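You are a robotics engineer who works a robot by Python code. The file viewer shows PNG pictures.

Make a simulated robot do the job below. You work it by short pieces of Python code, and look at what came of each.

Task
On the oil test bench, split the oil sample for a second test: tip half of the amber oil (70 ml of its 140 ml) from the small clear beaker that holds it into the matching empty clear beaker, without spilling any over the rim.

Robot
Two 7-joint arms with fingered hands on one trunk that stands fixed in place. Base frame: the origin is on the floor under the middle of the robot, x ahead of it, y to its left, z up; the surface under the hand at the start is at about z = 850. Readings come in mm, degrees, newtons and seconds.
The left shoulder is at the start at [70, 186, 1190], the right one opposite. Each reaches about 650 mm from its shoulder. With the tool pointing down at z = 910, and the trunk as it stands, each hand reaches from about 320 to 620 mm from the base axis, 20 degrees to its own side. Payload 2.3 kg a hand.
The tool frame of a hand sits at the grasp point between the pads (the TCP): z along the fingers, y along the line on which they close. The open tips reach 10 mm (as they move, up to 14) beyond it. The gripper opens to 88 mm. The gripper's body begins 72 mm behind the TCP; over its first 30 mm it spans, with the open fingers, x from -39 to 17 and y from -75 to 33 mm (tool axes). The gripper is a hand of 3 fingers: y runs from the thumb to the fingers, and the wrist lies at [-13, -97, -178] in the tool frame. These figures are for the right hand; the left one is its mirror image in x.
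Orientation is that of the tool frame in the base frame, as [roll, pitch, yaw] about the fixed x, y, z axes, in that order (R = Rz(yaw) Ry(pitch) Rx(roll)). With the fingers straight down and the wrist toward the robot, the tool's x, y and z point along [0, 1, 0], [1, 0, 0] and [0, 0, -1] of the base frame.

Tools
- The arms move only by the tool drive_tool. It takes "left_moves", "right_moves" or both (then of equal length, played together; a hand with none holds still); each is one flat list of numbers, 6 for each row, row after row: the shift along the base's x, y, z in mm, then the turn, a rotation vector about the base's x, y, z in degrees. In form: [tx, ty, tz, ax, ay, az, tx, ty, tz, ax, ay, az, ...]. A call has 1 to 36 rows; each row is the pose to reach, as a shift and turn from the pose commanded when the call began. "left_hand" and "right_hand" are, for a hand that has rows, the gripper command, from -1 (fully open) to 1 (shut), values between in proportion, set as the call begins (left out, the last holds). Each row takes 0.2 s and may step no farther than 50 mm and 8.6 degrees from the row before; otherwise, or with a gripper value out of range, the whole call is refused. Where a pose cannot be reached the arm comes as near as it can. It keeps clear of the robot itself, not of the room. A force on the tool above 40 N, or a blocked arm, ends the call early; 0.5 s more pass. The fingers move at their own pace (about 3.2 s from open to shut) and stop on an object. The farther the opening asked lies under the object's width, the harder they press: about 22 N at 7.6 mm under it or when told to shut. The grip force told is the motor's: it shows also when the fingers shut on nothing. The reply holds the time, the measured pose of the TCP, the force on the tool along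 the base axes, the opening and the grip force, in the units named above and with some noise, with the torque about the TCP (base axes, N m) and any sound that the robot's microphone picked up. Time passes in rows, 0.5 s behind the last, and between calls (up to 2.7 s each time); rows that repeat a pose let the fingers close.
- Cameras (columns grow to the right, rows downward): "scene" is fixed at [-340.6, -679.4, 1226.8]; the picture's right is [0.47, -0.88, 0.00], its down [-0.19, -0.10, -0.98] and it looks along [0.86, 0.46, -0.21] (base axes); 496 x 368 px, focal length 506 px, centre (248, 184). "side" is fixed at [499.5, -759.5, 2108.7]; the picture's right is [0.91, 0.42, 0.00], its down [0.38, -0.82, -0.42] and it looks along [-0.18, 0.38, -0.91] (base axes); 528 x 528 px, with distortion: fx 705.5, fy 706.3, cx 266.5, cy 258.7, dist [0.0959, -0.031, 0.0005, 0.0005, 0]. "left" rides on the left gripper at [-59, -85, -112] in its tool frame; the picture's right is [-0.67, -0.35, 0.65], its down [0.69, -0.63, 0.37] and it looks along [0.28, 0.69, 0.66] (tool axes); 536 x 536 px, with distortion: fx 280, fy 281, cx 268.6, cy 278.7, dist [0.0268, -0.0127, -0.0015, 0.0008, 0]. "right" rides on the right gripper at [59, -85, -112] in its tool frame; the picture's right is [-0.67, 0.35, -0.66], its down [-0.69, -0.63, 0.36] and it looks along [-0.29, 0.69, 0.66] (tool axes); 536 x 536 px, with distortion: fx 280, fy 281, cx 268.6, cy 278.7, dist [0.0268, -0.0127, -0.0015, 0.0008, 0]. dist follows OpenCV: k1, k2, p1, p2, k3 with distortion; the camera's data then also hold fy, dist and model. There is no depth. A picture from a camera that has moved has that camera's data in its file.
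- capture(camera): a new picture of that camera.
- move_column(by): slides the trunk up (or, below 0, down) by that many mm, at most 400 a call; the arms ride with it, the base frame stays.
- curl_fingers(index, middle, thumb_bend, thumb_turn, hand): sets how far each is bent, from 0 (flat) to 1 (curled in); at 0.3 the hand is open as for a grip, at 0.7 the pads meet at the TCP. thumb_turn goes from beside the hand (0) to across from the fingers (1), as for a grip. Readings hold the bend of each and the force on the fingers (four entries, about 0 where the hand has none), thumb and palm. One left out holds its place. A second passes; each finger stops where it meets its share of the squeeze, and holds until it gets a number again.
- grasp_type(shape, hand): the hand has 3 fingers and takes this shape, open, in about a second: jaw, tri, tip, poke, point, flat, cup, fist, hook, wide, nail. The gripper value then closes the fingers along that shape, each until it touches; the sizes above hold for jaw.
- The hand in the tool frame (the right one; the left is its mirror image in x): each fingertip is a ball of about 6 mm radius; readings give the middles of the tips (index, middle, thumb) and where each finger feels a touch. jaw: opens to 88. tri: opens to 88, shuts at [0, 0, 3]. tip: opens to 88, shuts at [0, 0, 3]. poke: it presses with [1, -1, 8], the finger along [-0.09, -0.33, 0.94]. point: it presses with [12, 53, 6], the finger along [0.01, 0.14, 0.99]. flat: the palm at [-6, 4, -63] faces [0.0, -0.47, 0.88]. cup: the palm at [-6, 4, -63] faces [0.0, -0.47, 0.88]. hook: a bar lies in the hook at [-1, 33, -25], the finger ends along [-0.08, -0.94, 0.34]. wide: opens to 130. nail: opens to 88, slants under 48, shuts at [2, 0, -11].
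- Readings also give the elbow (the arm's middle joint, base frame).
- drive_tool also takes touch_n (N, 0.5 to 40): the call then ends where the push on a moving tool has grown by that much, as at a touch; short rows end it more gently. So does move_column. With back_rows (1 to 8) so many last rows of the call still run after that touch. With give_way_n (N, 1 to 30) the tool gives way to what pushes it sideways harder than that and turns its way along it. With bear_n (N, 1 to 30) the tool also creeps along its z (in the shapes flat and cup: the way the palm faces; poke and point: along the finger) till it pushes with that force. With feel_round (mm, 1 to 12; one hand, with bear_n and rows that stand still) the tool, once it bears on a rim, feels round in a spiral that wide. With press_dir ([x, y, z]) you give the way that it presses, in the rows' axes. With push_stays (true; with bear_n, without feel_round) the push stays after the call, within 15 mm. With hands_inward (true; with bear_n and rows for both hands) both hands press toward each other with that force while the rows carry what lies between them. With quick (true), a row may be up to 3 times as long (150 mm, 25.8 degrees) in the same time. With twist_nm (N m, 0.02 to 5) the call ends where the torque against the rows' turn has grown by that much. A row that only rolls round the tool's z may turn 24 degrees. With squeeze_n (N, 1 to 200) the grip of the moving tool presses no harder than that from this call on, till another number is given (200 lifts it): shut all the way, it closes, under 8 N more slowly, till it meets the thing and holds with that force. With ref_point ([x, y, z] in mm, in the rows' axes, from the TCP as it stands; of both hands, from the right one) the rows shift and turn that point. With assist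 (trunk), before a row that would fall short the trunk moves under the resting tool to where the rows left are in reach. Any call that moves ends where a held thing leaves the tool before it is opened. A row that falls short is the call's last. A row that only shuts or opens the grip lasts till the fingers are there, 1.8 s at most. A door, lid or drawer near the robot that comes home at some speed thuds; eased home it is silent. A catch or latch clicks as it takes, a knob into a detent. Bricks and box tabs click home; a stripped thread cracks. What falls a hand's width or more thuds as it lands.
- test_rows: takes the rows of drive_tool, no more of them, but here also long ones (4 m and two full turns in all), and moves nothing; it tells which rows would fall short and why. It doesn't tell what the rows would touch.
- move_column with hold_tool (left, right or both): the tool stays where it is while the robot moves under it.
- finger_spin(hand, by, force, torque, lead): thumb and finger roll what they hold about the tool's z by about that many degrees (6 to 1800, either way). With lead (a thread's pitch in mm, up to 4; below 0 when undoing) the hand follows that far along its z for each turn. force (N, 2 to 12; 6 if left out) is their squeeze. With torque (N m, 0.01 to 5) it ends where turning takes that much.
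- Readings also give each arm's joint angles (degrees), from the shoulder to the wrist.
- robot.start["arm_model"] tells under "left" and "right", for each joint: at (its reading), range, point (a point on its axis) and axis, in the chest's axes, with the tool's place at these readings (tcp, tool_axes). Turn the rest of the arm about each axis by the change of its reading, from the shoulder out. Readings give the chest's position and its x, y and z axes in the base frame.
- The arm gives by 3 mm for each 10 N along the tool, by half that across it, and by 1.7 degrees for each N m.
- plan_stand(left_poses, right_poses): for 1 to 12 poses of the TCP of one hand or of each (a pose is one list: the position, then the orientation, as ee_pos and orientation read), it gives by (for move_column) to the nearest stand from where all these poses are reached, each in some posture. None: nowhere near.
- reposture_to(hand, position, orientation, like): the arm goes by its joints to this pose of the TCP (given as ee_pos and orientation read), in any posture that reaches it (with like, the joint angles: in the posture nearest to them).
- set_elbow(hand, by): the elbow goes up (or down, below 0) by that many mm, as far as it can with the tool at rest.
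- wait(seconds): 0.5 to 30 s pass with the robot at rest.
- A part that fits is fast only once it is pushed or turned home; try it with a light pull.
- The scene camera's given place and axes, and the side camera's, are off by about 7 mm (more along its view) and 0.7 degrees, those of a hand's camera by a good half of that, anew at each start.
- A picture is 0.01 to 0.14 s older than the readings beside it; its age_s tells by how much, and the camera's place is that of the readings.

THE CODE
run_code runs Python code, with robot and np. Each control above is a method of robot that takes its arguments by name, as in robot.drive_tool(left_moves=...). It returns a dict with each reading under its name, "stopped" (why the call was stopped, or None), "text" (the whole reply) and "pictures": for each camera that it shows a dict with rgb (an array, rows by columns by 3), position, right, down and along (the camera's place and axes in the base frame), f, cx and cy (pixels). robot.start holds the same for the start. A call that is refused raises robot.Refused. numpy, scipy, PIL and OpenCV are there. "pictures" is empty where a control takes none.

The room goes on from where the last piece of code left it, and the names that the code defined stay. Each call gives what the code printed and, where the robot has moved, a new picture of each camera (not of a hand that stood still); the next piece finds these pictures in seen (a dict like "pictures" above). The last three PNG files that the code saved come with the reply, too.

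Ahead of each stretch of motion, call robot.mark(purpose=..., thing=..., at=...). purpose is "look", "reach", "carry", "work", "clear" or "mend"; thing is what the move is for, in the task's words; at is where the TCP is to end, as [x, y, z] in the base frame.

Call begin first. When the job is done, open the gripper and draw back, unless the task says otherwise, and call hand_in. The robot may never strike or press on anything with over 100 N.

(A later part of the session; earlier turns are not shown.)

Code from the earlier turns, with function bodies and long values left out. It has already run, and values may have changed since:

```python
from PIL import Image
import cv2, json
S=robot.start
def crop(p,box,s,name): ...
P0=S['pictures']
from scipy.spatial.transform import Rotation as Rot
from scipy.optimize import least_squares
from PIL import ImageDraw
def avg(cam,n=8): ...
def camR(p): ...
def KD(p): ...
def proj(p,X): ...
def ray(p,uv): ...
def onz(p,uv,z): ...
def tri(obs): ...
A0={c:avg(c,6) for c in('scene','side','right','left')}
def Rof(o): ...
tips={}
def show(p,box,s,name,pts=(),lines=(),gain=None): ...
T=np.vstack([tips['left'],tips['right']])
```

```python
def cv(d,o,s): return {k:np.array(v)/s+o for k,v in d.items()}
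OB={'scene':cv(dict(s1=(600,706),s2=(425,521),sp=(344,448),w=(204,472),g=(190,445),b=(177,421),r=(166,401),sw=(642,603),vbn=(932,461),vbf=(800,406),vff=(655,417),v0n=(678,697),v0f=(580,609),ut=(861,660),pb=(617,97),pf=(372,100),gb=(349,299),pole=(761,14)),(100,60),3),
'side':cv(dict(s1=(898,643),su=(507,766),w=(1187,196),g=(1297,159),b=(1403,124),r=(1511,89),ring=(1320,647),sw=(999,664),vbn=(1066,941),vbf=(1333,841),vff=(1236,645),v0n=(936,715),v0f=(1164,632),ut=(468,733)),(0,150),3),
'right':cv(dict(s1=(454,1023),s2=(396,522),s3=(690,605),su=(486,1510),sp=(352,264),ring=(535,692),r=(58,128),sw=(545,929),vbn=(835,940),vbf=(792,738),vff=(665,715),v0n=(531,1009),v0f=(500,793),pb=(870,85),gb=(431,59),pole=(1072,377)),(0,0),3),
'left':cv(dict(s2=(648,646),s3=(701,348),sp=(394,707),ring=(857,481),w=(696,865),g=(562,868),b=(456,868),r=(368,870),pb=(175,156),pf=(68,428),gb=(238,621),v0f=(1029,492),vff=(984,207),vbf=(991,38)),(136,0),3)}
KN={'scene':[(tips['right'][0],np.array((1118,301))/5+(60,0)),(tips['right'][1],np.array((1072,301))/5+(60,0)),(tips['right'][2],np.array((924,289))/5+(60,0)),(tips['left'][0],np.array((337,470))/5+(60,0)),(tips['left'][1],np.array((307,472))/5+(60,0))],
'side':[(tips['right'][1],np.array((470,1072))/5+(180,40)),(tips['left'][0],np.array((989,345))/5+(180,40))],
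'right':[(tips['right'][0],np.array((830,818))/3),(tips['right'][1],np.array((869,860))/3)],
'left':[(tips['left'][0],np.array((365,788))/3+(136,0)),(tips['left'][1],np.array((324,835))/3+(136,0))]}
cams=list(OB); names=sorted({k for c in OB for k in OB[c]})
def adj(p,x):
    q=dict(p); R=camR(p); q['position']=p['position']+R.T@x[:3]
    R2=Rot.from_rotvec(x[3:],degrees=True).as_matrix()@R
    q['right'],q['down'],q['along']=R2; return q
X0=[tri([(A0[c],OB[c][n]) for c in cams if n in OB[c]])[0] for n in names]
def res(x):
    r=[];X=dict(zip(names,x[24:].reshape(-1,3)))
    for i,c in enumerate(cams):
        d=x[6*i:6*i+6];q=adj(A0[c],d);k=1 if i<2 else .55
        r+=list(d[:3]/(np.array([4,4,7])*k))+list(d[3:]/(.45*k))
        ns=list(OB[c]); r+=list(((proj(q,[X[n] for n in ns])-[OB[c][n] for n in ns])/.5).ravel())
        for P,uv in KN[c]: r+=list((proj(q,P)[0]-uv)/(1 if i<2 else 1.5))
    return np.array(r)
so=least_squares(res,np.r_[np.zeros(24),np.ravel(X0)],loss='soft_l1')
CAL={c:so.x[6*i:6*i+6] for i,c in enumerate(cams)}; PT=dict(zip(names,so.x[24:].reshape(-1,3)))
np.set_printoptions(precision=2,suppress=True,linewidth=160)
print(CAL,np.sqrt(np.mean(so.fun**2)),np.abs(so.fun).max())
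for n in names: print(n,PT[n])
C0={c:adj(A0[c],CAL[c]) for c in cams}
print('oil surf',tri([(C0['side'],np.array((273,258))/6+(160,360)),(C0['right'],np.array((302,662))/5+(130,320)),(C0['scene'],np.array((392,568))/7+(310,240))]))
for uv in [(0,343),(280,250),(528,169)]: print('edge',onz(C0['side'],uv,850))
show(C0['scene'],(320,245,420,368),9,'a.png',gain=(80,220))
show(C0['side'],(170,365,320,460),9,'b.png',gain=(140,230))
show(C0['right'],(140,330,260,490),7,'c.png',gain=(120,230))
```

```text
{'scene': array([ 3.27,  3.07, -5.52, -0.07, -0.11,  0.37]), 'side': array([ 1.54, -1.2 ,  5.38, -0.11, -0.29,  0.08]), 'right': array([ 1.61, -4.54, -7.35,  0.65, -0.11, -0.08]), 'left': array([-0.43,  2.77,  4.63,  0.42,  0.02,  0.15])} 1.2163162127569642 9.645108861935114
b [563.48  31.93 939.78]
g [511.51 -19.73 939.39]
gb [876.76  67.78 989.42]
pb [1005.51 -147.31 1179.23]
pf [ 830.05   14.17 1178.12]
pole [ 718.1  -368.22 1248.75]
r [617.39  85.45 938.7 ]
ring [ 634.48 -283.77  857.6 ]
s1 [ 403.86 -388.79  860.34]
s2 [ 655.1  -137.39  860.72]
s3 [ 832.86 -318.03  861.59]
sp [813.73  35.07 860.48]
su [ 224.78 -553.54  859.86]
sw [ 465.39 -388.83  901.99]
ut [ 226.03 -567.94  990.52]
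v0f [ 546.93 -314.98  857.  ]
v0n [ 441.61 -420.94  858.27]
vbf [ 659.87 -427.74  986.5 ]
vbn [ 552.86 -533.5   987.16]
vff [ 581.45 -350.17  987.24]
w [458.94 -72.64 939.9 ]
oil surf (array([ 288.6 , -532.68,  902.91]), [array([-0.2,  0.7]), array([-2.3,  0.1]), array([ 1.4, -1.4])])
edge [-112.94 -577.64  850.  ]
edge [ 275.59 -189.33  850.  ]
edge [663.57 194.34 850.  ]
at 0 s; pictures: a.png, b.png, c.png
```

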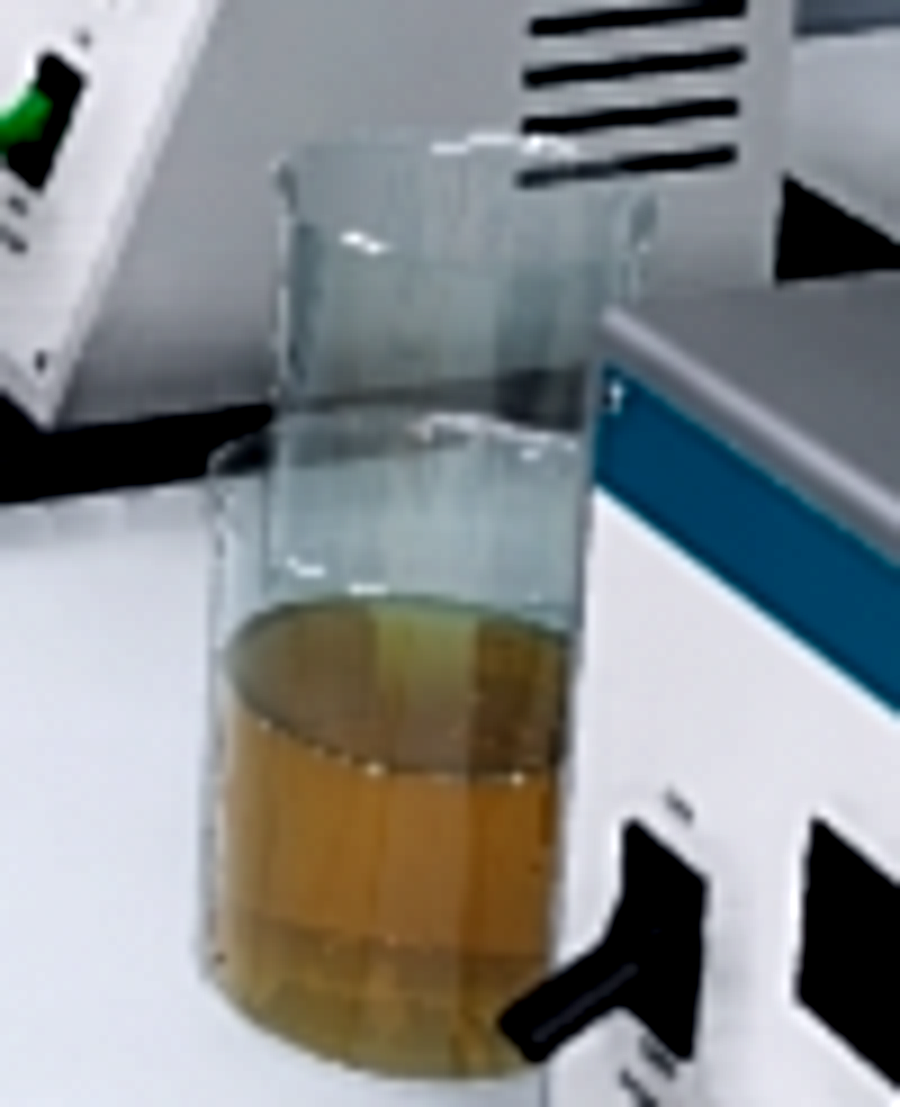

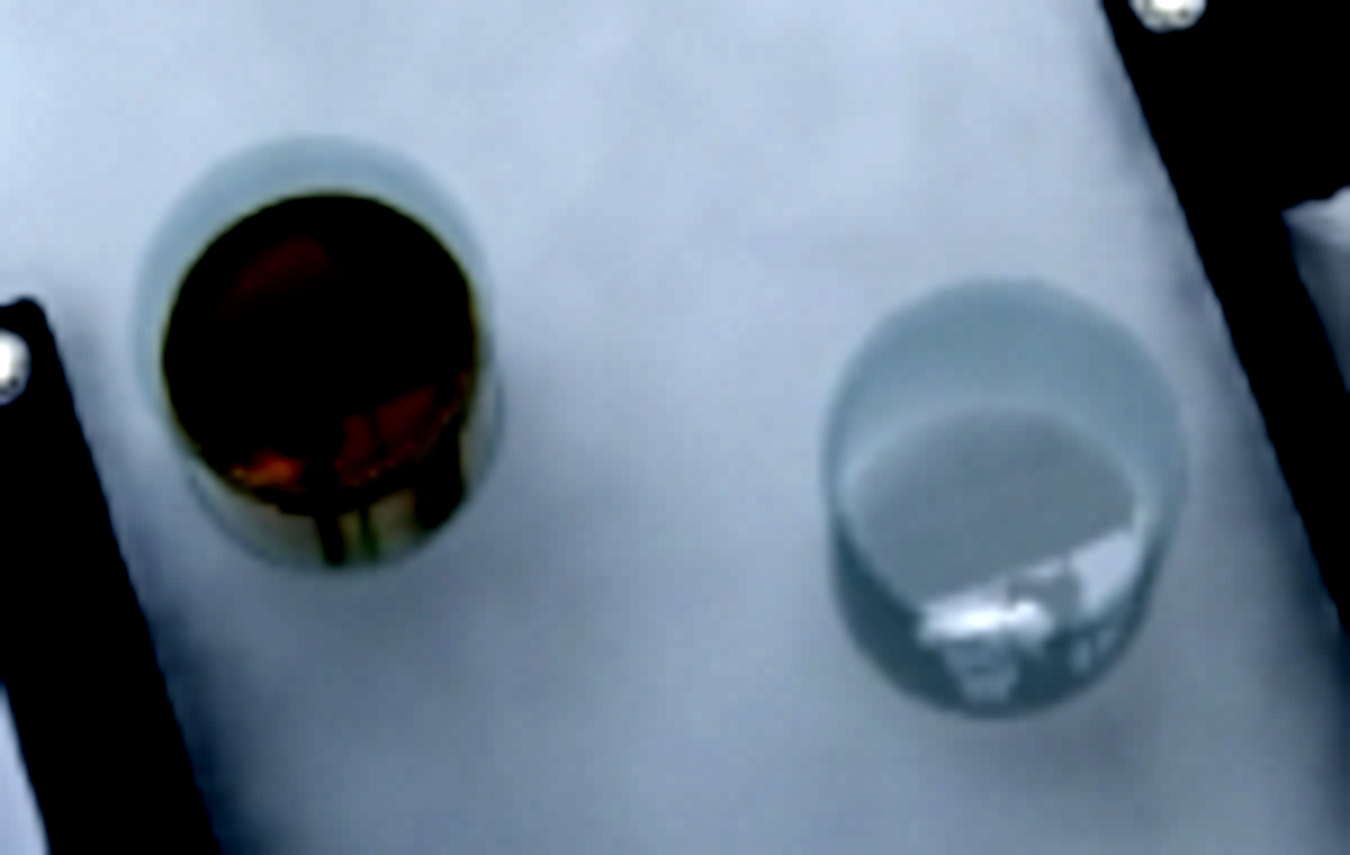

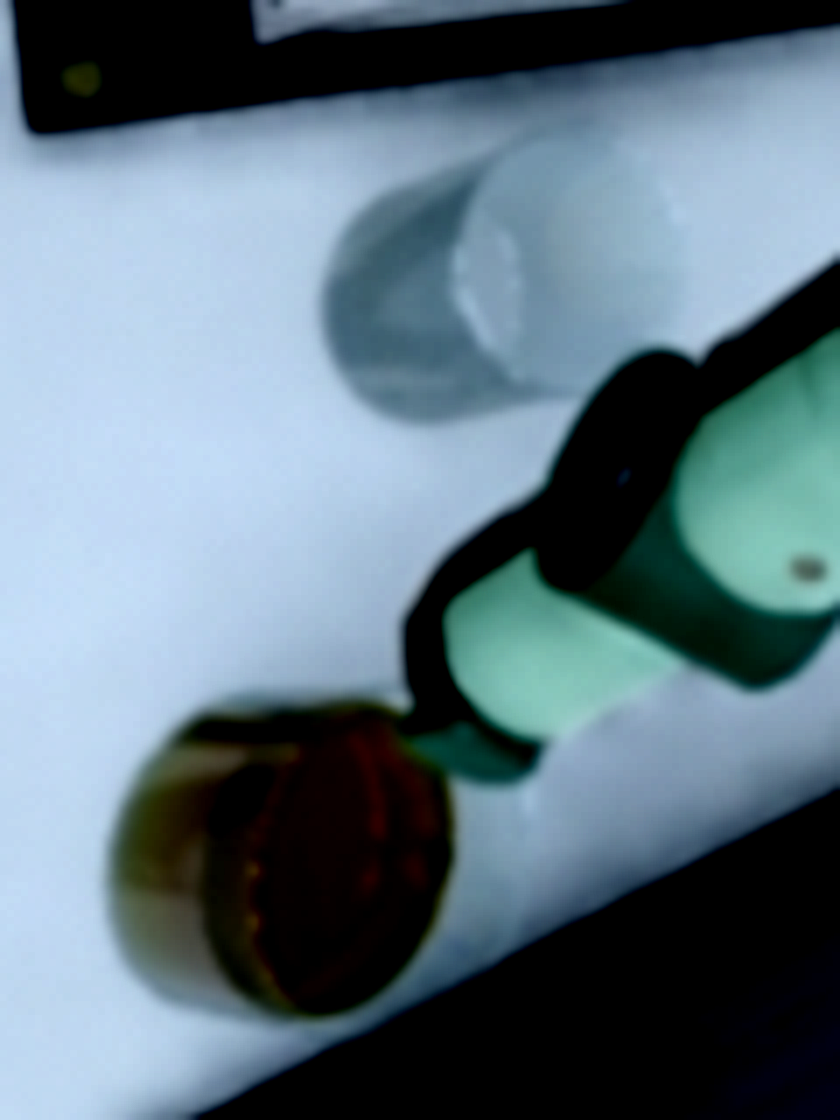

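```python
def circ(c,r,z,n=360):
    t=np.linspace(0,2*np.pi,n,endpoint=False); return np.c_[c[0]+r*np.cos(t),c[1]+r*np.sin(t),np.full(n,z)]
def dcurve(p,L,uv):
    Q=proj(p,L); out=[]
    for u in uv:
        i=np.argmin(((Q-u)**2).sum(1)); t=Q[(i+1)%len(Q)]-Q[i-1]; t/=np.linalg.norm(t); out.append((u-Q[i])@[-t[1],t[0]])
    return out
sc=lambda L:np.array(L)/9+(320,245); sd=lambda L:np.array(L)/9+(170,365); rt=lambda L:np.array(L)/7+(140,330)
E=[('scene','A','oil',sc([(228,665),(265,620),(385,595),(500,612),(560,638),(265,722),(375,768),(515,778)])),
('scene','A','rim',sc([(208,472),(250,432),(350,408),(460,415),(560,440)])),
('scene','A','bot',sc([(198,960),(240,1020),(330,1062),(440,1080),(520,1072)])),
('scene','B','rim',sc([(274,175),(330,140),(500,135),(580,152),(657,215)])),
('side','A','oil',sd([(162,355),(325,191),(481,345),(320,515),(210,238),(432,235),(205,463)])),
('side','A','rim',sd([(133,320),(315,133),(494,310),(185,188),(440,185)])),
('side','A','bot',sd([(340,577),(225,530),(455,528),(503,410)])),
('side','B','rim',sd([(822,460),(1005,277),(1188,455),(878,330),(1132,330)])),
('side','B','bot',sd([(990,719),(875,672),(1105,670)])),
('right','A','oil',rt([(454,840),(415,950),(320,1015),(250,900),(275,790),(360,705),(430,750)])),
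('right','A','bot',rt([(106,880),(135,785),(135,970)])),
('right','B','bot',rt([(322,310),(355,225),(355,395),(420,423)])),
('right','B','rim',rt([(688,250),(590,122),(500,160),(450,270),(490,365),(660,175)]))]
def res2(x):
    A,B=x[:2],x[2:4]; rr,rb,ri,zr,zo,zb=x[4:]
    r=[(zb-850.5)/1.5]
    for c,w,k,uv in E:
        rad,z={'oil':(ri,zo),'rim':(rr,zr),'bot':(rb,zb)}[k]
        r+=dcurve(C0[c],circ(A if w=='A' else B,rad,z),uv)
    return np.array(r)
s2=least_squares(res2,[288,-532,395,-500,34,33,30,930,903,850],diff_step=1e-4,loss='soft_l1',f_scale=.5)
print(s2.x,np.std(s2.fun)); print(s2.fun)
x=s2.x; Ls=[circ(c,r,z,80) for c in(x[:2],x[2:4]) for r,z in((x[4],x[7]),(x[5],x[9]))]+[circ(x[:2],x[6],x[8],80)]
show(C0['scene'],(320,245,420,368),7,'a.png',lines=Ls,gain=(80,220))
show(C0['side'],(170,365,320,460),7,'b.png',lines=Ls,gain=(140,230))
show(C0['right'],(140,330,260,490),6,'c.png',lines=Ls,gain=(120,230))
U=np.array([1,-1,0])/2**.5; V=np.array([1,1,0])/2**.5
for n in('s1','su','ut','v0n','vbn','vff','sw','w','pole'): print(n,PT[n]@U,PT[n]@V,PT[n][2])
print('A',x[:2]@U[:2],x[:2]@V[:2],'B',x[2:4]@U[:2],x[2:4]@V[:2])
```

```text
[ 289.46 -532.6   417.02 -503.66   34.     31.74   29.47  929.51  900.71  853.67] 1.1615300590646478
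[ 2.12 -0.01 -0.28 -0.06 -0.12 -0.44  0.01 -0.08 -0.08  0.12  0.3   0.48  0.16  0.    0.23  0.39 -0.04 -0.34 -0.74 -0.32 -0.43 -0.28 -0.14 -1.11  0.55  0.92
  0.37  0.57  1.08  0.41  0.13 -0.56  0.26 -0.04  0.22 -0.18  0.24 -0.15  0.5   0.2  -0.64  0.11  0.33 -0.52  0.38  0.15  0.43 -0.18  0.19  0.08  0.   -6.54
 -5.76 -0.71 -0.5   0.04 -0.57 -0.15 -0.03 -0.78  0.16 -0.09  0.14  0.37 -0.86  1.15  0.67 -0.04]
s1 560.492513560091 10.65389696474127 860.3431466792639
su 550.358132809516 -232.4673349069105 859.8634667392704
ut 561.4227822394104 -241.76123252938865 990.5207400786909
v0n 609.9122215465507 14.616933108136148 858.2658694789411
vbn 768.1783831525333 13.688926589581843 987.1578149964716
vff 658.7520644132384 163.53742753515374 987.2425970538586
sw 604.0232153047087 54.137954596375586 901.9900775870693
w 375.88378124292683 273.15075402197476 939.8971332567169
pole 768.1388879664008 247.401115606665 1248.7541203294718
A 581.2901067692228 -171.92581416103178 B 651.0214814249598 -61.265086742069755
at 0 s; pictures: a.png, b.png, c.png
```

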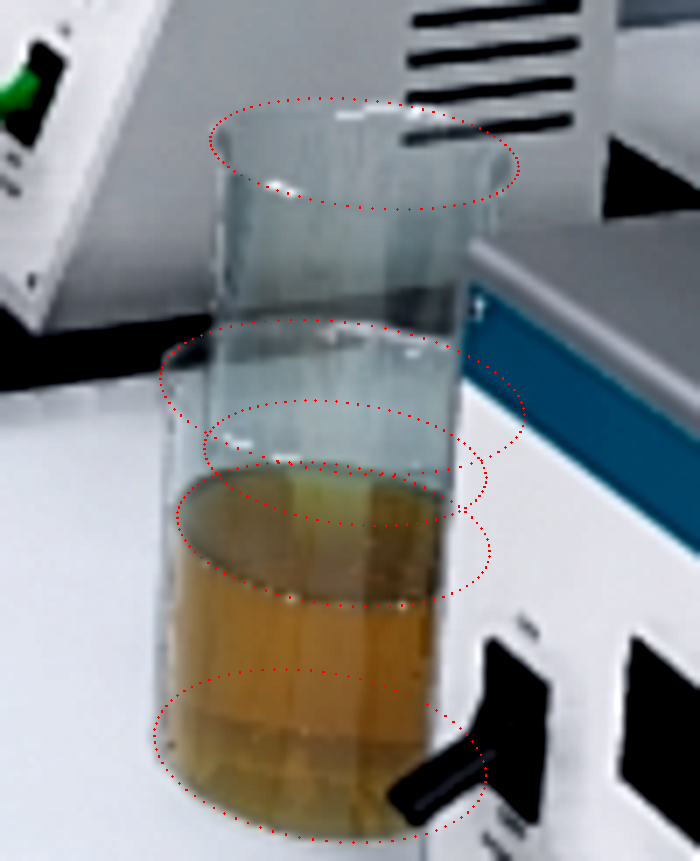

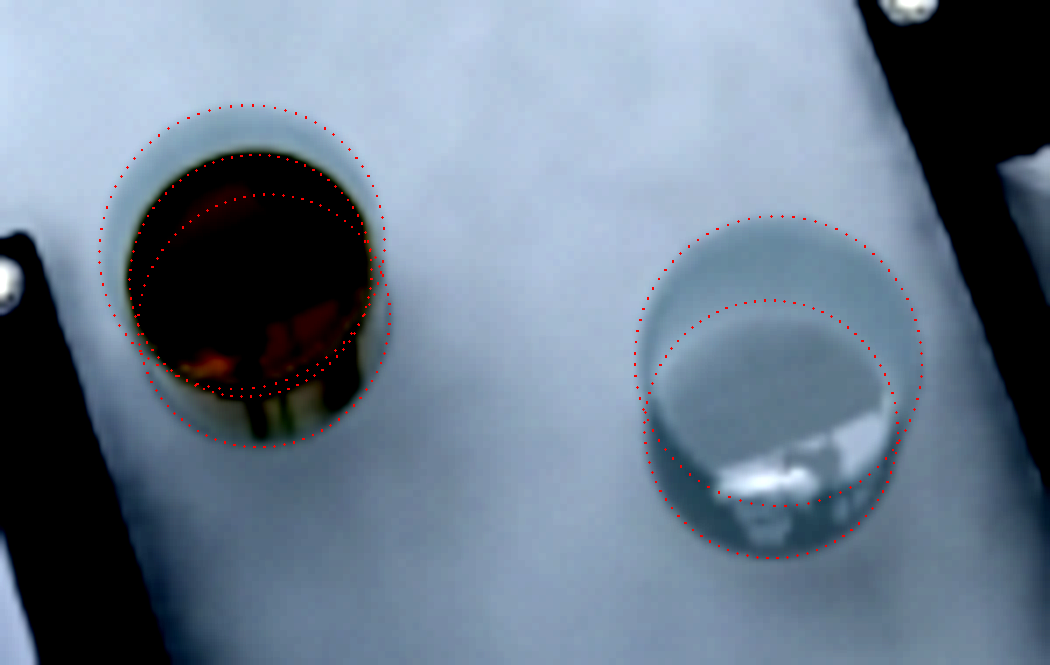

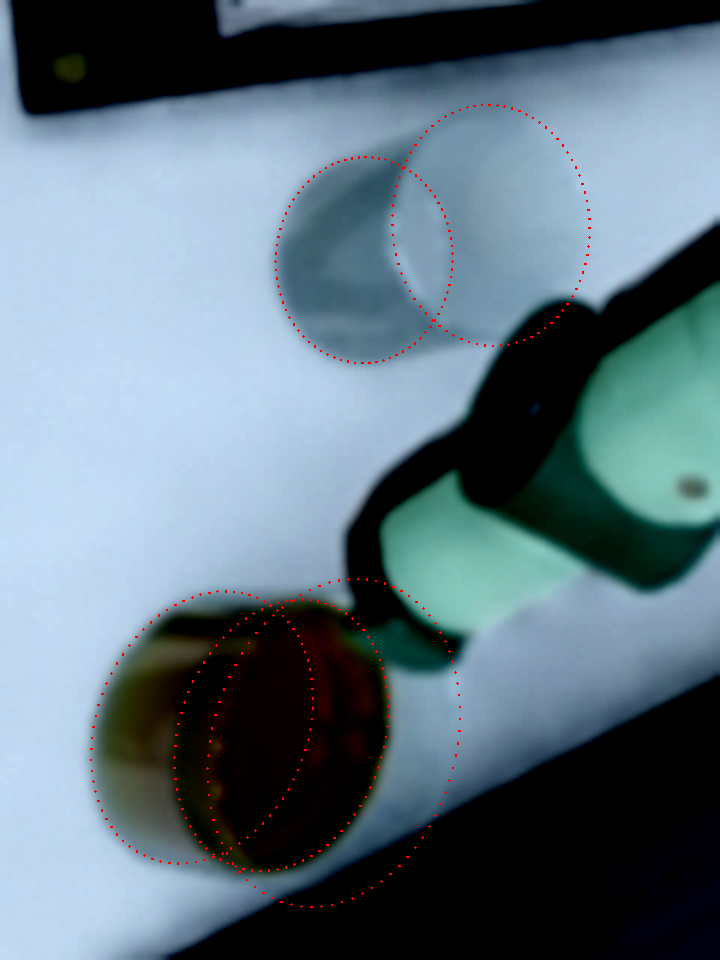

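```python
AM=S['arm_model']['right']; CH=np.array(S['chest position']); CA=np.array(S['chest axes']).T
def fk(q,ch=CH):
    R=np.eye(3);t=np.zeros(3);pts=[]
    for i in range(7):
        a=np.array(AM['axis'][i]);a/=np.linalg.norm(a);p=np.array(AM['point'][i]);pts.append(R@p+t)
        Ri=Rot.from_rotvec(a*np.radians(q[i]-AM['at'][i])).as_matrix()
        t=t+R@(p-Ri@p);R=R@Ri
    return ch+CA@(R@AM['tcp']+t),CA@R@np.array(AM['tool_axes']).T,ch+np.array(pts)@CA.T
RG=np.array(AM['range'])
def ik(P,R,q0,w=.02,ch=CH):
    def f(q):
        p,r,_=fk(q,ch); return np.r_[p-P,3*Rot.from_matrix(r@R.T).as_rotvec(degrees=True),w*(q-q0)]
    s=least_squares(f,np.clip(q0,RG[:,0]+1.1,RG[:,1]-1.1),bounds=(RG[:,0]+1,RG[:,1]-1),max_nfev=60); return s.x,np.linalg.norm(s.fun[:6])
Z=np.array([0,0,1.])
def hd(a): return np.array([np.cos(np.radians(a)),np.sin(np.radians(a)),0])
def Rg(yaw,al):
    h=hd(yaw);a=np.radians(al);z=h*np.cos(a)-Z*np.sin(a);x=h*np.sin(a)+Z*np.cos(a);return np.c_[x,np.cross(z,x),z]
def eul(R): return Rot.from_matrix(R).as_euler('xyz',degrees=True)
A=np.array([289.4,-532.6,850]);B=np.array([417,-503.6,850])
Pc=np.array(S['right_ee_pos']);Rc=Rof(S['right_orientation'])
def rows(poses,P0,R0): return [float(v) for P,R in poses for v in np.r_[P-P0,Rot.from_matrix(R@R0.T).as_rotvec(degrees=True)]]
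def slerp(R0,R1,s): return Rot.from_rotvec(s*Rot.from_matrix(R1@R0.T).as_rotvec()).as_matrix()@R0
def tiltR(pa,th): return Rot.from_rotvec(np.cross(Z,hd(pa))*np.radians(th)).as_matrix()
for yaw,al,off in[(-45,22,45),(-30,22,45),(-45,35,45),(-60,22,45)]:
    R=Rg(yaw,al);G=A+Z*45;pre=G-hd(yaw)*80+Z*30
    pa=yaw+off;lip=hd(pa)*33+Z*35
    way=[(pre,R),(G,R),(G+Z*50,R)]
    for th,zz in((42,112),(64,100)):
        Tm=tiltR(pa,th);way.append((B+Z*zz-hd(pa)*12-Tm@lip,Tm@R))
    print('---',yaw,al,off)
    q=np.array(S['right_joint angles']);p0,r0=Pc,Rc
    for P,Rr in way:
        for s in np.linspace(0,1,7)[1:]: q,e=ik(p0+(P-p0)*s,slerp(r0,Rr,s),q)
        p0,r0=P,Rr; pts=fk(q)[2];print(P,q.round(),round(e,1),'elbow',pts[3].round(),'wrist',pts[5].round())
    print(robot.test_rows(right_moves=rows(way,Pc,Rc))['text'])
```

```text
--- -45 22 45
[ 232.83 -476.03  925.  ] [165. 104. -42. 121.  -6. 112.  38.] 0.0 elbow [  69. -404. 1117.] wrist [ 181. -288.  980.]
[ 289.4 -532.6  895. ] [169. 118. -27.  95. -14.  92.  20.] 0.0 elbow [  68. -383. 1071.] wrist [ 238. -344.  950.]
[ 289.4 -532.6  945. ] [162. 107. -20. 107.  -5.  98.  20.] 0.0 elbow [  68. -403. 1114.] wrist [ 238. -344. 1000.]
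[ 357.06 -503.6   958.07] [169. 127.  -0. 109. -20.  99. -51.] 53.1 elbow [  66. -368. 1048.] wrist [ 275. -329. 1038.]
[ 359.08 -503.6   964.32] [169. 126.  -0. 110. -22. 101. -72.] 72.7 elbow [  67. -371. 1052.] wrist [ 275. -329. 1043.]
right hand would fall short: row 1, 2, 3, 4, 5 (row 1: joint 4 at its end (1 is at the shoulder); short by 221.0 mm and 91.0 degrees; another posture of the arm reaches the last pose; with assist the robot looks for a place from which the rows are in reach)
right fingertips at the last pose, as now bent (base frame): [[347.0, -540.0, 996.0], [333.0, -537.0, 993.0], [373.0, -468.0, 933.0]]
--- -30 22 45
[ 220.12 -492.6   925.  ] [169.  90. -65. 121. -15.  99.  54.] 0.0 elbow [  75. -415. 1166.] wrist [ 122. -324.  980.]
[ 289.4 -532.6  895. ] [169. 102. -46.  99. -15.  81.  37.] 0.0 elbow [  73. -406. 1122.] wrist [ 191. -364.  950.]
[ 289.4 -532.6  945. ] [167.  88. -46. 111.  -7.  84.  41.] 0.0 elbow [  84. -415. 1176.] wrist [ 191. -364. 1000.]
[ 359.1  -519.11  958.07] [169. 125.  -0. 105. -19.  89. -54.] 21.2 elbow [  68. -373. 1056.] wrist [ 277. -346. 1035.]
[ 361.05 -518.59  964.32] [169. 125.  -0. 107. -23.  91. -75.] 40.4 elbow [  68. -374. 1057.] wrist [ 277. -342. 1039.]
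right hand would fall short: row 1 (row 1: joint 4 at its end (1 is at the shoulder); short by 177.0 mm and 65.0 degrees; another posture of the arm reaches the last pose; with assist the robot looks for a place from which the rows are in reach)
right fingertips at the last pose, as now bent (base frame): [[359.0, -556.0, 996.0], [345.0, -557.0, 993.0], [365.0, -480.0, 933.0]]
--- -45 35 45
[ 232.83 -476.03  925.  ] [164.  94. -36. 126.  12. 105.  34.] 0.0 elbow [  79. -413. 1155.] wrist [ 193. -299. 1017.]
[ 289.4 -532.6  895. ] [169. 110. -24.  99.   3.  90.  10.] 0.0 elbow [  74. -397. 1099.] wrist [ 250. -356.  987.]
[ 289.4 -532.6  945. ] [162.  96. -18. 110.  15.  94.  15.] 0.0 elbow [  81. -413. 1153.] wrist [ 250. -356. 1037.]
[ 357.06 -503.6   958.07] [169. 117.  -0. 110.  -2. 104. -51.] 72.4 elbow [  73. -389. 1082.] wrist [ 279. -343. 1066.]
[ 359.08 -503.6   964.32] [169. 120.  -0. 111. -11. 106. -74.] 97.1 elbow [  71. -385. 1073.] wrist [ 278. -338. 1060.]
right hand would fall short: row 1, 2, 3, 4 (row 1: joint 4 at its end (1 is at the shoulder); short by 215.0 mm and 87.0 degrees; another posture of the arm reaches the last pose; with assist the robot looks for a place from which the rows are in reach)
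right fingertips at the last pose, as now bent (base frame): [[346.0, -540.0, 995.0], [333.0, -536.0, 995.0], [372.0, -467.0, 933.0]]
--- -60 22 45
[ 249.4  -463.32  925.  ] [ 90.  52.  24. 111.  51. 104.  77.] 0.0 elbow [ 217. -362. 1168.] wrist [ 248. -268.  980.]
[ 289.4 -532.6  895. ] [83. 51. 24. 84. 49. 86. 63.] 0.0 elbow [ 219. -357. 1150.] wrist [ 288. -337.  950.]
[ 289.4 -532.6  945. ] [100.  58.  19.  97.  46.  92.  58.] 0.0 elbow [ 200. -376. 1189.] wrist [ 288. -337. 1000.]
[ 359.1  -488.09  958.07] [95. 37. 28. 69. 73. 97. -0.] 0.0 elbow [ 260. -316. 1187.] wrist [ 406. -306. 1033.]
[ 361.05 -488.61  964.32] [ 90.  31.  28.  51.  78. 100. -31.] 0.0 elbow [ 271. -296. 1168.] wrist [ 436. -314. 1035.]
right hand would fall short: row 1, 2, 3, 4, 5 (row 1: joint 4 at its end (1 is at the shoulder); short by 235.0 mm and 107.0 degrees; another posture of the arm reaches the last pose; with assist the robot looks for a place from which the rows are in reach)
right fingertips at the last pose, as now bent (base frame): [[339.0, -521.0, 996.0], [327.0, -515.0, 993.0], [383.0, -458.0, 933.0]]
at 0 s; pictures: scene, side
```

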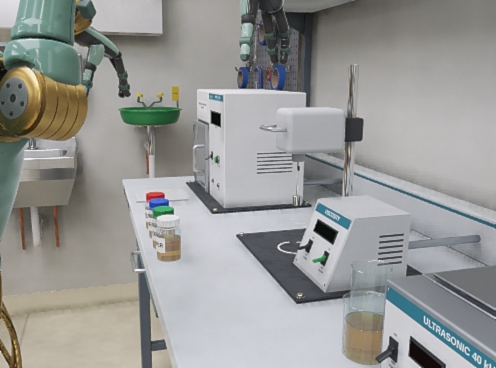

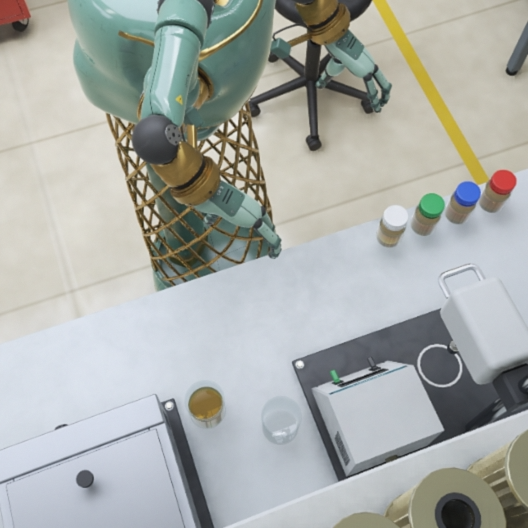

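```python
def mkway(yaw,al,off):
    R=Rg(yaw,al);G=A+Z*45;pre=G-hd(yaw)*80+Z*40
    pa=yaw+off;lip=hd(pa)*33+Z*35
    way=[(pre,R),(G,R),(G+Z*50,R)]
    for th,zz in((42,112),(64,100)):
        Tm=tiltR(pa,th);way.append((B+Z*zz-hd(pa)*12-Tm@lip,Tm@R))
    return way
rng=np.random.default_rng(0)
for cfg in[(-35,22,45),(-25,22,45)]:
    way=mkway(*cfg);print('=====',cfg)
    sols=[]
    for i in range(40):
        q,e=ik(*way[0],rng.uniform(RG[:,0],RG[:,1]),w=.005)
        if e<.5 and all(np.abs(q-s).max()>25 for s in sols): sols.append(q)
    for q in sorted(sols,key=lambda q:q[0]):
        print('pre',q.round(),'elbow',fk(q)[2][3].round())
        p0,r0=way[0]
        for j,(P,Rr) in enumerate(way[1:]):
            for s in np.linspace(0,1,4)[1:]: q,e=ik(p0+(P-p0)*s,slerp(r0,Rr,s),q)
            p0,r0=P,Rr
            if j in(0,3): print('      ',q.round(),round(e,1),'elbow',fk(q)[2][3].round())
```

```text
===== (-35, 22, 45)
pre [-36.  89. 146. 125. -10. 103.  50.] elbow [  75. -414. 1163.]
       [-15.  72. 146.  98. -14.  84.  30.] 0.0 elbow [  67. -400. 1104.]
       [ 33.  59. 131.  87.  -7. 110. -62.] 0.0 elbow [ 154. -374. 1088.]
pre [  -8.  -22. -118.  125.  -21.   30.  -85.] elbow [  49. -119.  970.]
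       [  10.  -11. -113.   98.  -33.   20.  -83.] 0.0 elbow [ 119. -163.  966.]
       [  29.   -4. -138.   87.  -85.   57. -109.] 0.0 elbow [ 195. -187.  997.]
pre [ 16.  89.  94. 125.  -9. 104.  51.] elbow [  79. -414. 1164.]
       [22. 78. 98. 98. -6. 87. 42.] 0.0 elbow [ 100. -405. 1127.]
       [ 53.  64. 102.  87.   8. 109. -51.] 0.0 elbow [ 168. -382. 1121.]
pre [ 41.  89.  69. 125.  -8. 104.  51.] elbow [  80. -414. 1165.]
       [44. 78. 73. 98. -2. 87. 47.] 0.0 elbow [ 114. -405. 1135.]
       [ 69.  64.  79.  87.  18. 108. -43.] 0.0 elbow [ 181. -382. 1143.]
pre [  63.  -11.  -46.  125. -137.  -57.  -24.] elbow [ 266. -160. 1072.]
       [  61.   -4.  -52.   98. -132.  -39.  -39.] 0.0 elbow [ 264. -188. 1066.]
       [  67.  -18.  -82.   87. -163.   20.  -70.] 0.0 elbow [ 275. -137. 1098.]
pre [ 71.  -2. -38. 125.  42.  65. 145.] elbow [ 281. -192. 1097.]
       [ 69.   3. -42.  98.  47.  48. 130.] 0.0 elbow [ 276. -214. 1092.]
       [ 64. -18. -86.  87.  27. -21. 102.] 0.0 elbow [ 271. -136. 1090.]
pre [ 72.  89.  37. 125.  -8. 104.  52.] elbow [  83. -414. 1166.]
       [70. 74. 41. 98.  4. 87. 55.] 0.0 elbow [ 138. -401. 1146.]
       [ 90.  59.  48.  87.  33. 103. -31.] 0.0 elbow [ 202. -374. 1175.]
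pre [  86.   24.  -22.  125. -146.  -86.  -60.] elbow [ 274. -287. 1154.]
       [  83.   25.  -21.   98. -142.  -67.  -74.] 0.0 elbow [ 269. -291. 1142.]
       [  96.   -2.  -39.   93.  -90.  -39. -171.] 14.4 elbow [ 300. -192. 1196.]
pre [ 87.  26. -21. 125.  33.  87. 118.] elbow [ 270. -295. 1157.]
       [ 83.  27. -19.  98.  37.  68. 104.] 0.0 elbow [ 266. -297. 1145.]
       [102.   8. -26.  87.  89.  53.  -5.] 0.0 elbow [ 295. -229. 1215.]
pre [  97.   55.  -10.  125. -163. -101.  -91.] elbow [ 201. -375. 1183.]
       [  88.   51.    1.   98. -158.  -81.  -99.] 0.0 elbow [ 215. -362. 1162.]
       [  96.   -2.  -39.   93.  -90.  -39. -171.] 14.4 elbow [ 300. -192. 1196.]
pre [117. 104.   1. 125. -18. 100.  36.] elbow [  32. -408. 1144.]
       [154. 117. -16.  98. -21.  81.  20.] 0.0 elbow [  43. -388. 1082.]
       [169. 125.  -0. 108. -23.  95. -74.] 50.9 elbow [  67. -373. 1055.]
pre [ 117.  102.   -1.  125.  163. -101. -142.] elbow [  39. -410. 1147.]
       [ 155.  116.  -16.   98.  159.  -81. -159.] 0.0 elbow [  44. -388. 1083.]
       [ 108.   78.    4.  103.  163.  -87. -171.] 127.5 elbow [ 123. -410. 1182.]
pre [123. 130.  11. 125. -33.  88.  11.] elbow [ -38. -364. 1092.]
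       [151. 129.  -1.  98. -30.  75.   8.] 0.0 elbow [  20. -363. 1052.]
       [169. 125.  -0. 108. -23.  95. -74.] 50.9 elbow [  67. -373. 1055.]
===== (-25, 22, 45)
pre [ -52.   16. -146.  122.  -38.   46.  -18.] elbow [ -88. -263. 1041.]
       [ -24.   16. -146.   99.  -39.   37.  -32.] 0.0 elbow [  -1. -262.  984.]
       [  17.    5. -146.   94.  -64.   58. -116.] 0.0 elbow [ 156. -218.  979.]
pre [ -34.   -3. -131.  122.  160.  -31.  122.] elbow [ -47. -190.  991.]
       [ -14.    4. -133.   99.  150.  -27.  122.] 0.0 elbow [  31. -219.  965.]
       [  17.    5. -146.   94.  116.  -58.   64.] 0.0 elbow [ 157. -218.  979.]
pre [  -5.  -19. -104.  122. -157.  -32.   54.] elbow [  54. -134.  966.]
       [  11.  -10. -105.   99. -163.  -22.   45.] 0.0 elbow [ 119. -169.  965.]
       [  65.  -18.  -82.   94. -163.    2.  -71.] 0.0 elbow [ 273. -139. 1092.]
pre [   8.   95.   92.  122.  159.  -94. -123.] elbow [  72. -416. 1185.]
       [   5.   82.  111.   99.  163.  -79. -135.] 0.0 elbow [  83. -410. 1137.]
       [ 125.   73.  -16.  103.  163.  -79. -171.] 103.2 elbow [ 133. -407. 1206.]
pre [  15.  -20.  -85.  122.   37.   43. -156.] elbow [ 127. -129.  974.]
       [  23.  -11.  -91.   99.   32.   28. -163.] 0.0 elbow [ 160. -163.  979.]
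       [  69.  -17.  -77.   94.  -67.   -4. -171.] 0.0 elbow [ 279. -141. 1104.]
pre [ 36.  95.  65. 122. -23.  93.  54.] elbow [  62. -416. 1184.]
       [ 41.  82.  71.  99. -14.  80.  50.] 0.0 elbow [  99. -410. 1144.]
       [ 64.  72.  83.  94.   9. 100. -45.] 0.0 elbow [ 153. -396. 1147.]
pre [  58.   97.   45.  122.  156.  -92. -128.] elbow [  53. -415. 1181.]
       [   6.   82.  111.   99.  163.  -79. -135.] 0.1 elbow [  83. -410. 1137.]
       [ 125.   73.  -16.  103.  163.  -79. -171.] 103.2 elbow [ 133. -407. 1206.]
pre [ 61.   4. -43. 122.  35.  78. 153.] elbow [ 261. -216. 1064.]
       [ 63.   5. -46.  99.  37.  58. 140.] 0.0 elbow [ 264. -223. 1072.]
       [ 65. -18. -82.  94.  17.  -2. 109.] 0.0 elbow [ 273. -139. 1092.]
pre [  67.   11.  -37.  122. -148.  -84.  -35.] elbow [ 267. -244. 1087.]
       [  69.   12.  -38.   99. -146.  -63.  -49.] 0.0 elbow [ 270. -246. 1092.]
       [  65.  -18.  -82.   94. -150.    2.  -84.] 0.0 elbow [ 272. -139. 1090.]
pre [ 89.  47. -22. 122.   9.  99. 105.] elbow [ 221. -358. 1166.]
       [ 85.  43. -13.  99.  16.  79.  96.] 0.0 elbow [ 232. -345. 1153.]
       [102.   9. -30.  94.  70.  49.  12.] 0.0 elbow [ 294. -232. 1217.]
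pre [ 93. 110.  20. 122. -31.  84.  37.] elbow [   0. -404. 1164.]
       [142. 113.  -9.  99. -28.  71.  26.] 0.0 elbow [  29. -395. 1101.]
       [169. 124.  -0. 105. -22.  88. -76.] 30.4 elbow [  68. -376. 1059.]
pre [  94.  111.   20.  122.  148.  -84. -143.] elbow [  -2. -403. 1163.]
       [ 141.  114.   -9.   99.  152.  -71. -154.] 0.0 elbow [  28. -394. 1100.]
       [ 125.   73.  -16.  103.  163.  -79. -171.] 103.2 elbow [ 133. -407. 1206.]
pre [ 114.  140.   24.  122.  140.  -64. -171.] elbow [ -76. -341. 1102.]
       [ 141.  130.    7.   99.  145.  -61. -171.] 0.0 elbow [  -4. -362. 1062.]
       [ 125.   73.  -16.  103.  163.  -79. -171.] 103.2 elbow [ 133. -407. 1206.]
pre [115.  76. -24. 122. -13.  98.  71.] elbow [ 121. -410. 1189.]
       [86. 66.  9. 99. -1. 82. 70.] 0.0 elbow [ 163. -394. 1161.]
       [110.  32.  -8.  94.  54.  72.  -3.] 0.0 elbow [ 259. -309. 1235.]
pre [117. 146.  26. 122. -41.  59.   3.] elbow [ -84. -322. 1087.]
       [143. 138.  14.  99. -38.  56.   1.] 0.0 elbow [ -12. -342. 1042.]
       [169. 124.  -0. 105. -22.  88. -76.] 30.4 elbow [  68. -376. 1059.]
pre [153.  84. -56. 122. -19.  95.  60.] elbow [  83. -416. 1187.]
       [166. 100. -47.  99. -19.  77.  41.] 0.0 elbow [  72. -409. 1132.]
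       [169. 124.  -0. 105. -22.  88. -76.] 30.4 elbow [  68. -376. 1059.]
pre [ 169.   85.  -71.  122.  160.  -95. -121.] elbow [  77. -416. 1186.]
       [ 169.   99.  -50.   99.  161.  -78. -138.] 0.0 elbow [  74. -409. 1132.]
       [ 125.   73.  -16.  103.  163.  -79. -171.] 103.2 elbow [ 133. -407. 1206.]
at 0 s; pictures: none, as the robot has not moved
```

```python
WR=np.array([-13,-97,-178.])
q0=np.array(S['right_joint angles'])
for cfg in[(-45,22,45),(-40,22,45),(-45,30,45)]:
    way=mkway(*cfg);print('=====',cfg)
    qg,e=ik(*way[0],np.array([80,20,-25,125,35,80,120.]));print(qg,e)
    path=[fk(q0+(qg-q0)*s)[:2] for s in np.linspace(0,1,11)[1:-1]]
    if cfg==(-45,22,45):
        for P,R in path: print(P,'z',R[:,2],'wrist',P+R@WR)
    r=robot.test_rows(right_moves=rows(path+way,Pc,Rc));print('joint-like:',r['text'].split('\n')[0])
    W0=Pc+Rc@WR;W1=way[0][0]+way[0][1]@WR
    for bul in([40,-50,0],[90,-30,0],[20,-100,0]):
        path=[]
        for s in np.linspace(0,1,11)[1:-1]:
            R=slerp(Rc,way[0][1],s);path.append((W0+(W1-W0)*s+np.array(bul)*np.sin(np.pi*s)-R@WR,R))
        r=robot.test_rows(right_moves=rows(path+way,Pc,Rc));print(bul,r['text'].split('\n')[0])
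print(r.keys())
```

```text
===== (-45, 22, 45)
[ 91.28  17.3  -17.94 123.24  50.42  74.72 113.86] 0.006296483407037654
[ 353.47 -332.34 1228.09] z [ 0.13  0.22 -0.97] wrist [ 233.83 -383.2  1384.18]
[ 407.32 -305.83 1208.63] z [ 0.26  0.42 -0.87] wrist [ 267.63 -383.45 1334.03]
[ 449.5  -293.56 1188.94] z [ 0.39  0.58 -0.72] wrist [ 289.88 -380.16 1279.99]
[ 479.58 -298.84 1164.82] z [ 0.55  0.64 -0.54] wrist [ 300.48 -373.58 1224.83]
[ 494.66 -321.07 1132.47] z [ 0.71  0.59 -0.39] wrist [ 299.93 -364.06 1171.17]
[ 490.13 -356.04 1090.74] z [ 0.85  0.44 -0.28] wrist [ 289.35 -351.97 1121.32]
[ 461.52 -396.87 1042.45] z [ 0.95  0.2  -0.25] wrist [ 270.29 -337.77 1077.15]
[ 406.75 -435.42  994.32] z [ 0.96 -0.09 -0.27] wrist [ 244.58 -321.94 1040.02]
[ 328.09 -463.85  955.5 ] z [ 0.86 -0.39 -0.33] wrist [ 214.24 -304.95 1010.74]
joint-like: every row is in reach
[40, -50, 0] every row is in reach
[90, -30, 0] every row is in reach
[20, -100, 0] every row is in reach
===== (-40, 22, 45)
[ 87.82  18.25 -21.15 124.51  43.04  78.36 119.34] 0.0028701752117215643
joint-like: every row is in reach
[40, -50, 0] every row is in reach
[90, -30, 0] every row is in reach
[20, -100, 0] every row is in reach
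===== (-45, 30, 45)
[ 97.24  15.53 -22.59 126.94  46.01  65.6  109.68] 0.008639899456479274
joint-like: every row is in reach
[40, -50, 0] every row is in reach
[90, -30, 0] every row is in reach
[20, -100, 0] every row is in reach
dict_keys(['stopped', 'text', 'every row is in reach', 'right fingertips at the last pose, as now bent (base frame)', 'pictures'])
at 0 s; pictures: scene, side
```

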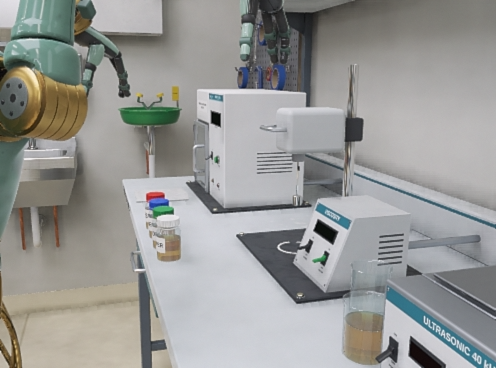

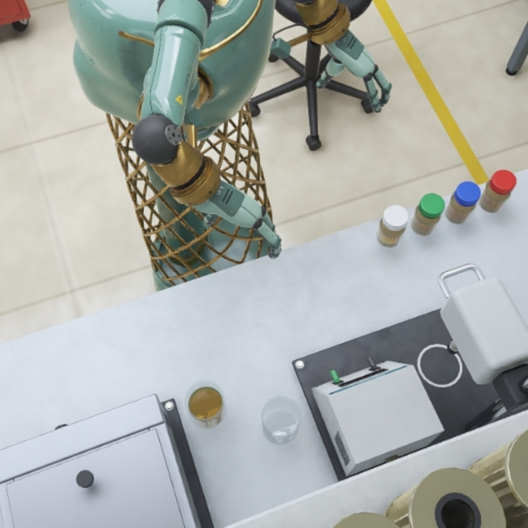

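```python
YAW,AL=-45,24
RG_=Rg(YAW,AL);G=A+Z*45;PRE=G-U*80+Z*30
def ease(n,r=.2):
    t=(np.arange(n)+.5)/n;v=np.minimum(1,np.minimum(t,1-t)/r);return np.cumsum(v)/v.sum()
W0=Pc+Rc@WR;W1=PRE+RG_@WR
path=[]
for s in ease(26):
    R=slerp(Rc,RG_,s);path.append((W0+(W1-W0)*s+np.array([35,-45,0])*np.sin(np.pi*s)-R@WR,R))
uvz=lambda P:np.array([P@U,P@V,P[2]])
pp,rp=Pc,Rc
for P,R in path:
    print(uvz(P).round(),'finger',uvz(P+R@[0,62,0]).round(),'thumb',uvz(P+R@[0,-57,0]).round(),round(np.linalg.norm(P-pp)),round(np.degrees(Rot.from_matrix(R@rp.T).magnitude()),1));pp,rp=P,R
print(robot.test_rows(right_moves=rows(path+mkway(YAW,AL,45)[1:],Pc,Rc))['text'])
d=ray(C0['scene'],(394,349));t=(561-C0['scene']['position']@U)/(d@U);print('bath switch',uvz(C0['scene']['position']+t*d))
print('shelf edge',[uvz(onz(C0['side'],(400,458),z)) for z in(1300,1450)])
```

```text
[ 468.  -54. 1248.] finger [ 512.  -11. 1248.] thumb [ 427.  -94. 1247.] 2 0.7
[ 473.  -52. 1243.] finger [ 518.  -10. 1245.] thumb [ 431.  -91. 1242.] 7 2.0
[ 481.  -49. 1237.] finger [ 529.  -10. 1240.] thumb [ 438.  -86. 1234.] 11 3.3
[ 493.  -46. 1227.] finger [ 543.  -10. 1233.] thumb [ 447.  -79. 1222.] 15 4.6
[ 508.  -43. 1215.] finger [ 561.  -11. 1224.] thumb [ 460.  -72. 1207.] 19 5.9
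[ 525.  -40. 1202.] finger [ 580.  -14. 1214.] thumb [ 474.  -64. 1191.] 22 6.8
[ 541.  -39. 1189.] finger [ 598.  -20. 1204.] thumb [ 488.  -57. 1176.] 21 6.8
[ 555.  -40. 1177.] finger [ 614.  -28. 1194.] thumb [ 502.  -52. 1161.] 19 6.8
[ 569.  -43. 1164.] finger [ 627.  -37. 1184.] thumb [ 515.  -48. 1146.] 18 6.8
[ 580.  -47. 1151.] finger [ 638.  -48. 1173.] thumb [ 526.  -46. 1132.] 17 6.8
[ 589.  -52. 1138.] finger [ 646.  -60. 1161.] thumb [ 537.  -44. 1118.] 17 6.8
[ 596.  -59. 1125.] finger [ 652.  -74. 1149.] thumb [ 545.  -45. 1104.] 16 6.8
[ 601.  -66. 1112.] finger [ 654.  -88. 1135.] thumb [ 552.  -46. 1090.] 16 6.8
[ 603.  -75. 1098.] finger [ 653. -104. 1121.] thumb [ 557.  -49. 1076.] 17 6.8
[ 602.  -85. 1083.] finger [ 648. -119. 1105.] thumb [ 560.  -53. 1062.] 18 6.8
[ 599.  -95. 1067.] finger [ 641. -135. 1089.] thumb [ 560.  -58. 1048.] 19 6.8
[ 593. -105. 1051.] finger [ 630. -151. 1071.] thumb [ 559.  -64. 1033.] 20 6.8
[ 585. -116. 1034.] finger [ 617. -166. 1052.] thumb [ 555.  -70. 1018.] 22 6.8
[ 574. -127. 1016.] finger [ 600. -181. 1031.] thumb [ 549.  -78. 1002.] 24 6.8
[ 560. -138.  997.] finger [ 581. -195. 1009.] thumb [541. -86. 986.] 26 6.8
[ 545. -149.  977.] finger [ 560. -208.  986.] thumb [532. -94. 969.] 27 6.8
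[ 530. -158.  959.] finger [ 540. -219.  965.] thumb [ 522. -102.  954.] 25 5.9
[ 518. -164.  944.] finger [ 523. -226.  948.] thumb [ 513. -107.  941.] 20 4.6
[ 509. -169.  934.] finger [ 511. -230.  935.] thumb [ 507. -112.  932.] 15 3.3
[ 503. -171.  927.] finger [ 504. -233.  928.] thumb [ 503. -114.  927.] 9 2.0
[ 501. -172.  925.] finger [ 501. -234.  925.] thumb [ 501. -115.  925.] 3 0.7
every row is in reach
right fingertips at the last pose, as now bent (base frame): [[347.0, -540.0, 996.0], [333.0, -537.0, 994.0], [373.0, -467.0, 933.0]]
bath switch [ 561.   -266.1   914.83]
shelf edge [array([ 812.91,    7.75, 1300.  ]), array([ 826.84,  -27.49, 1450.  ])]
at 0 s; pictures: scene, side
```

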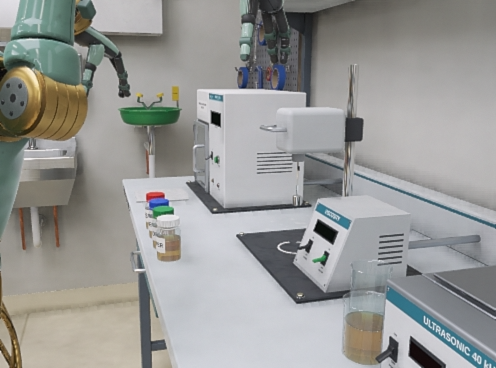

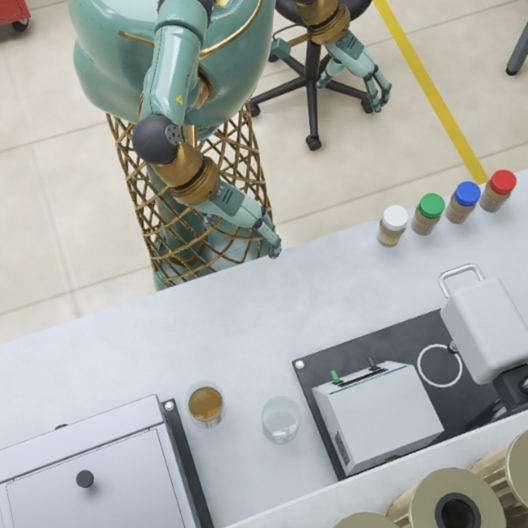

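```python
PRE=G-U*85+Z*36
W1=PRE+RG_@WR
path=[]
for s in ease(26):
    R=slerp(Rc,RG_,s);path.append((W0+(W1-W0)*s+np.array([35,-45,0])*np.sin(np.pi*s)-R@WR,R))
CMD=[Pc.copy(),Rc.copy()]
def brief(r): print({k[6:] if k.startswith('right_') else k:v for k,v in r.items() if k in('stopped','t','chest position') or k.startswith('right') or 'sound' in k})
def go(poses,**kw):
    global last
    last=robot.drive_tool(right_moves=rows(poses,*CMD),**kw)
    if last['stopped'] is None: CMD[:]=[poses[-1][0].copy(),poses[-1][1].copy()]
    else: CMD[:]=[np.array(last['right_ee_pos']),Rof(last['right_orientation'])]
    brief(last);print('aim',poses[-1][0],eul(poses[-1][1]));return last
t=robot.test_rows(right_moves=rows(path+mkway(YAW,AL,45)[1:],Pc,Rc))['text'];print(t)
if t.startswith('every row'):
    robot.mark(purpose='reach',thing='beaker with the amber oil',at=[float(v) for v in G])
    r=go(path);print(r['text'])
```

```text
every row is in reach
right fingertips at the last pose, as now bent (base frame): [[347.0, -540.0, 996.0], [333.0, -537.0, 994.0], [373.0, -467.0, 933.0]]
{'stopped': None, 't': 6.3, 'ee_pos': [228.2, -470.2, 932.2], 'orientation': [179.3, -65.6, -44.1], 'wrist_force': [0.3, 0.2, 0.1], 'ft_torque': [-0.03, 0.01, -0.02], 'grip_width': 87.9, 'gripper_force': 0.2, 'shape': 'jaw', 'bend': [0.3, 0.3, 0.3, 0.97], 'finger forces': [0.0, 0.0, 0.0, 0.0, 0.0, 0.0], 'fingertips': [[5.2, 48.9, 2.2], [-9.1, 50.2, 2.4], [0.1, -50.5, 1.8]], 'joint angles': [94.7, 28.3, -11.7, 126.1, 45.8, 84.5, 105.9], 'elbow': [270.4, -299.8, 1183.2], "right joints allow a turn about the tool's z of": [90.0, -360.0], 'chest position': [5.3, -3.3, 1190.3]}
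aim [ 229.3 -472.5  931. ] [180. -66. -45.]
t: 6.3
left_ee_pos: [326.2, -47.0, 1192.2]
left_orientation: [-180.0, -0.1, 89.9]
left_wrist_force: [0.3, -1.1, -0.2]
left_ft_torque: [-0.03, 0.0, 0.02]
left_grip_width: 87.4
left_gripper_force: 0.0
left_shape: jaw
left_bend: [0.3, 0.3, 0.3, 0.97]
left_finger forces: [0.1, 0.1, 0.1, 0.0, 0.0, 0.1]
left_fingertips: [[-5.3, 49.0, 2.6], [9.0, 49.5, 3.5], [0.0, -50.3, 1.6]]
left_joint angles: [146.5, 4.1, 83.0, 98.5, 108.5, 82.0, -88.0]
left_elbow: [198.9, 178.7, 1382.0]
right_ee_pos: [228.2, -470.2, 932.2]
right_orientation: [179.3, -65.6, -44.1]
right_wrist_force: [0.3, 0.2, 0.1]
right_ft_torque: [-0.03, 0.01, -0.02]
right_grip_width: 87.9
right_gripper_force: 0.2
right_shape: jaw
right_bend: [0.3, 0.3, 0.3, 0.97]
right_finger forces: [0.0, 0.0, 0.0, 0.0, 0.0, 0.0]
right_fingertips: [[5.2, 48.9, 2.2], [-9.1, 50.2, 2.4], [0.1, -50.5, 1.8]]
right_joint angles: [94.7, 28.3, -11.7, 126.1, 45.8, 84.5, 105.9]
right_elbow: [270.4, -299.8, 1183.2]
right joints allow a turn about the tool's z of: [90.0, -360.0]
trunk travel left (down, up): [-748.0, 92.0]
chest position: [5.3, -3.3, 1190.3]
chest axes: [[1.0, 0.0, -0.0037], [0.0, 1.0, 0.0025], [0.0037, -0.0025, 1.0]]
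at 6 s; pictures: scene, right, side
```

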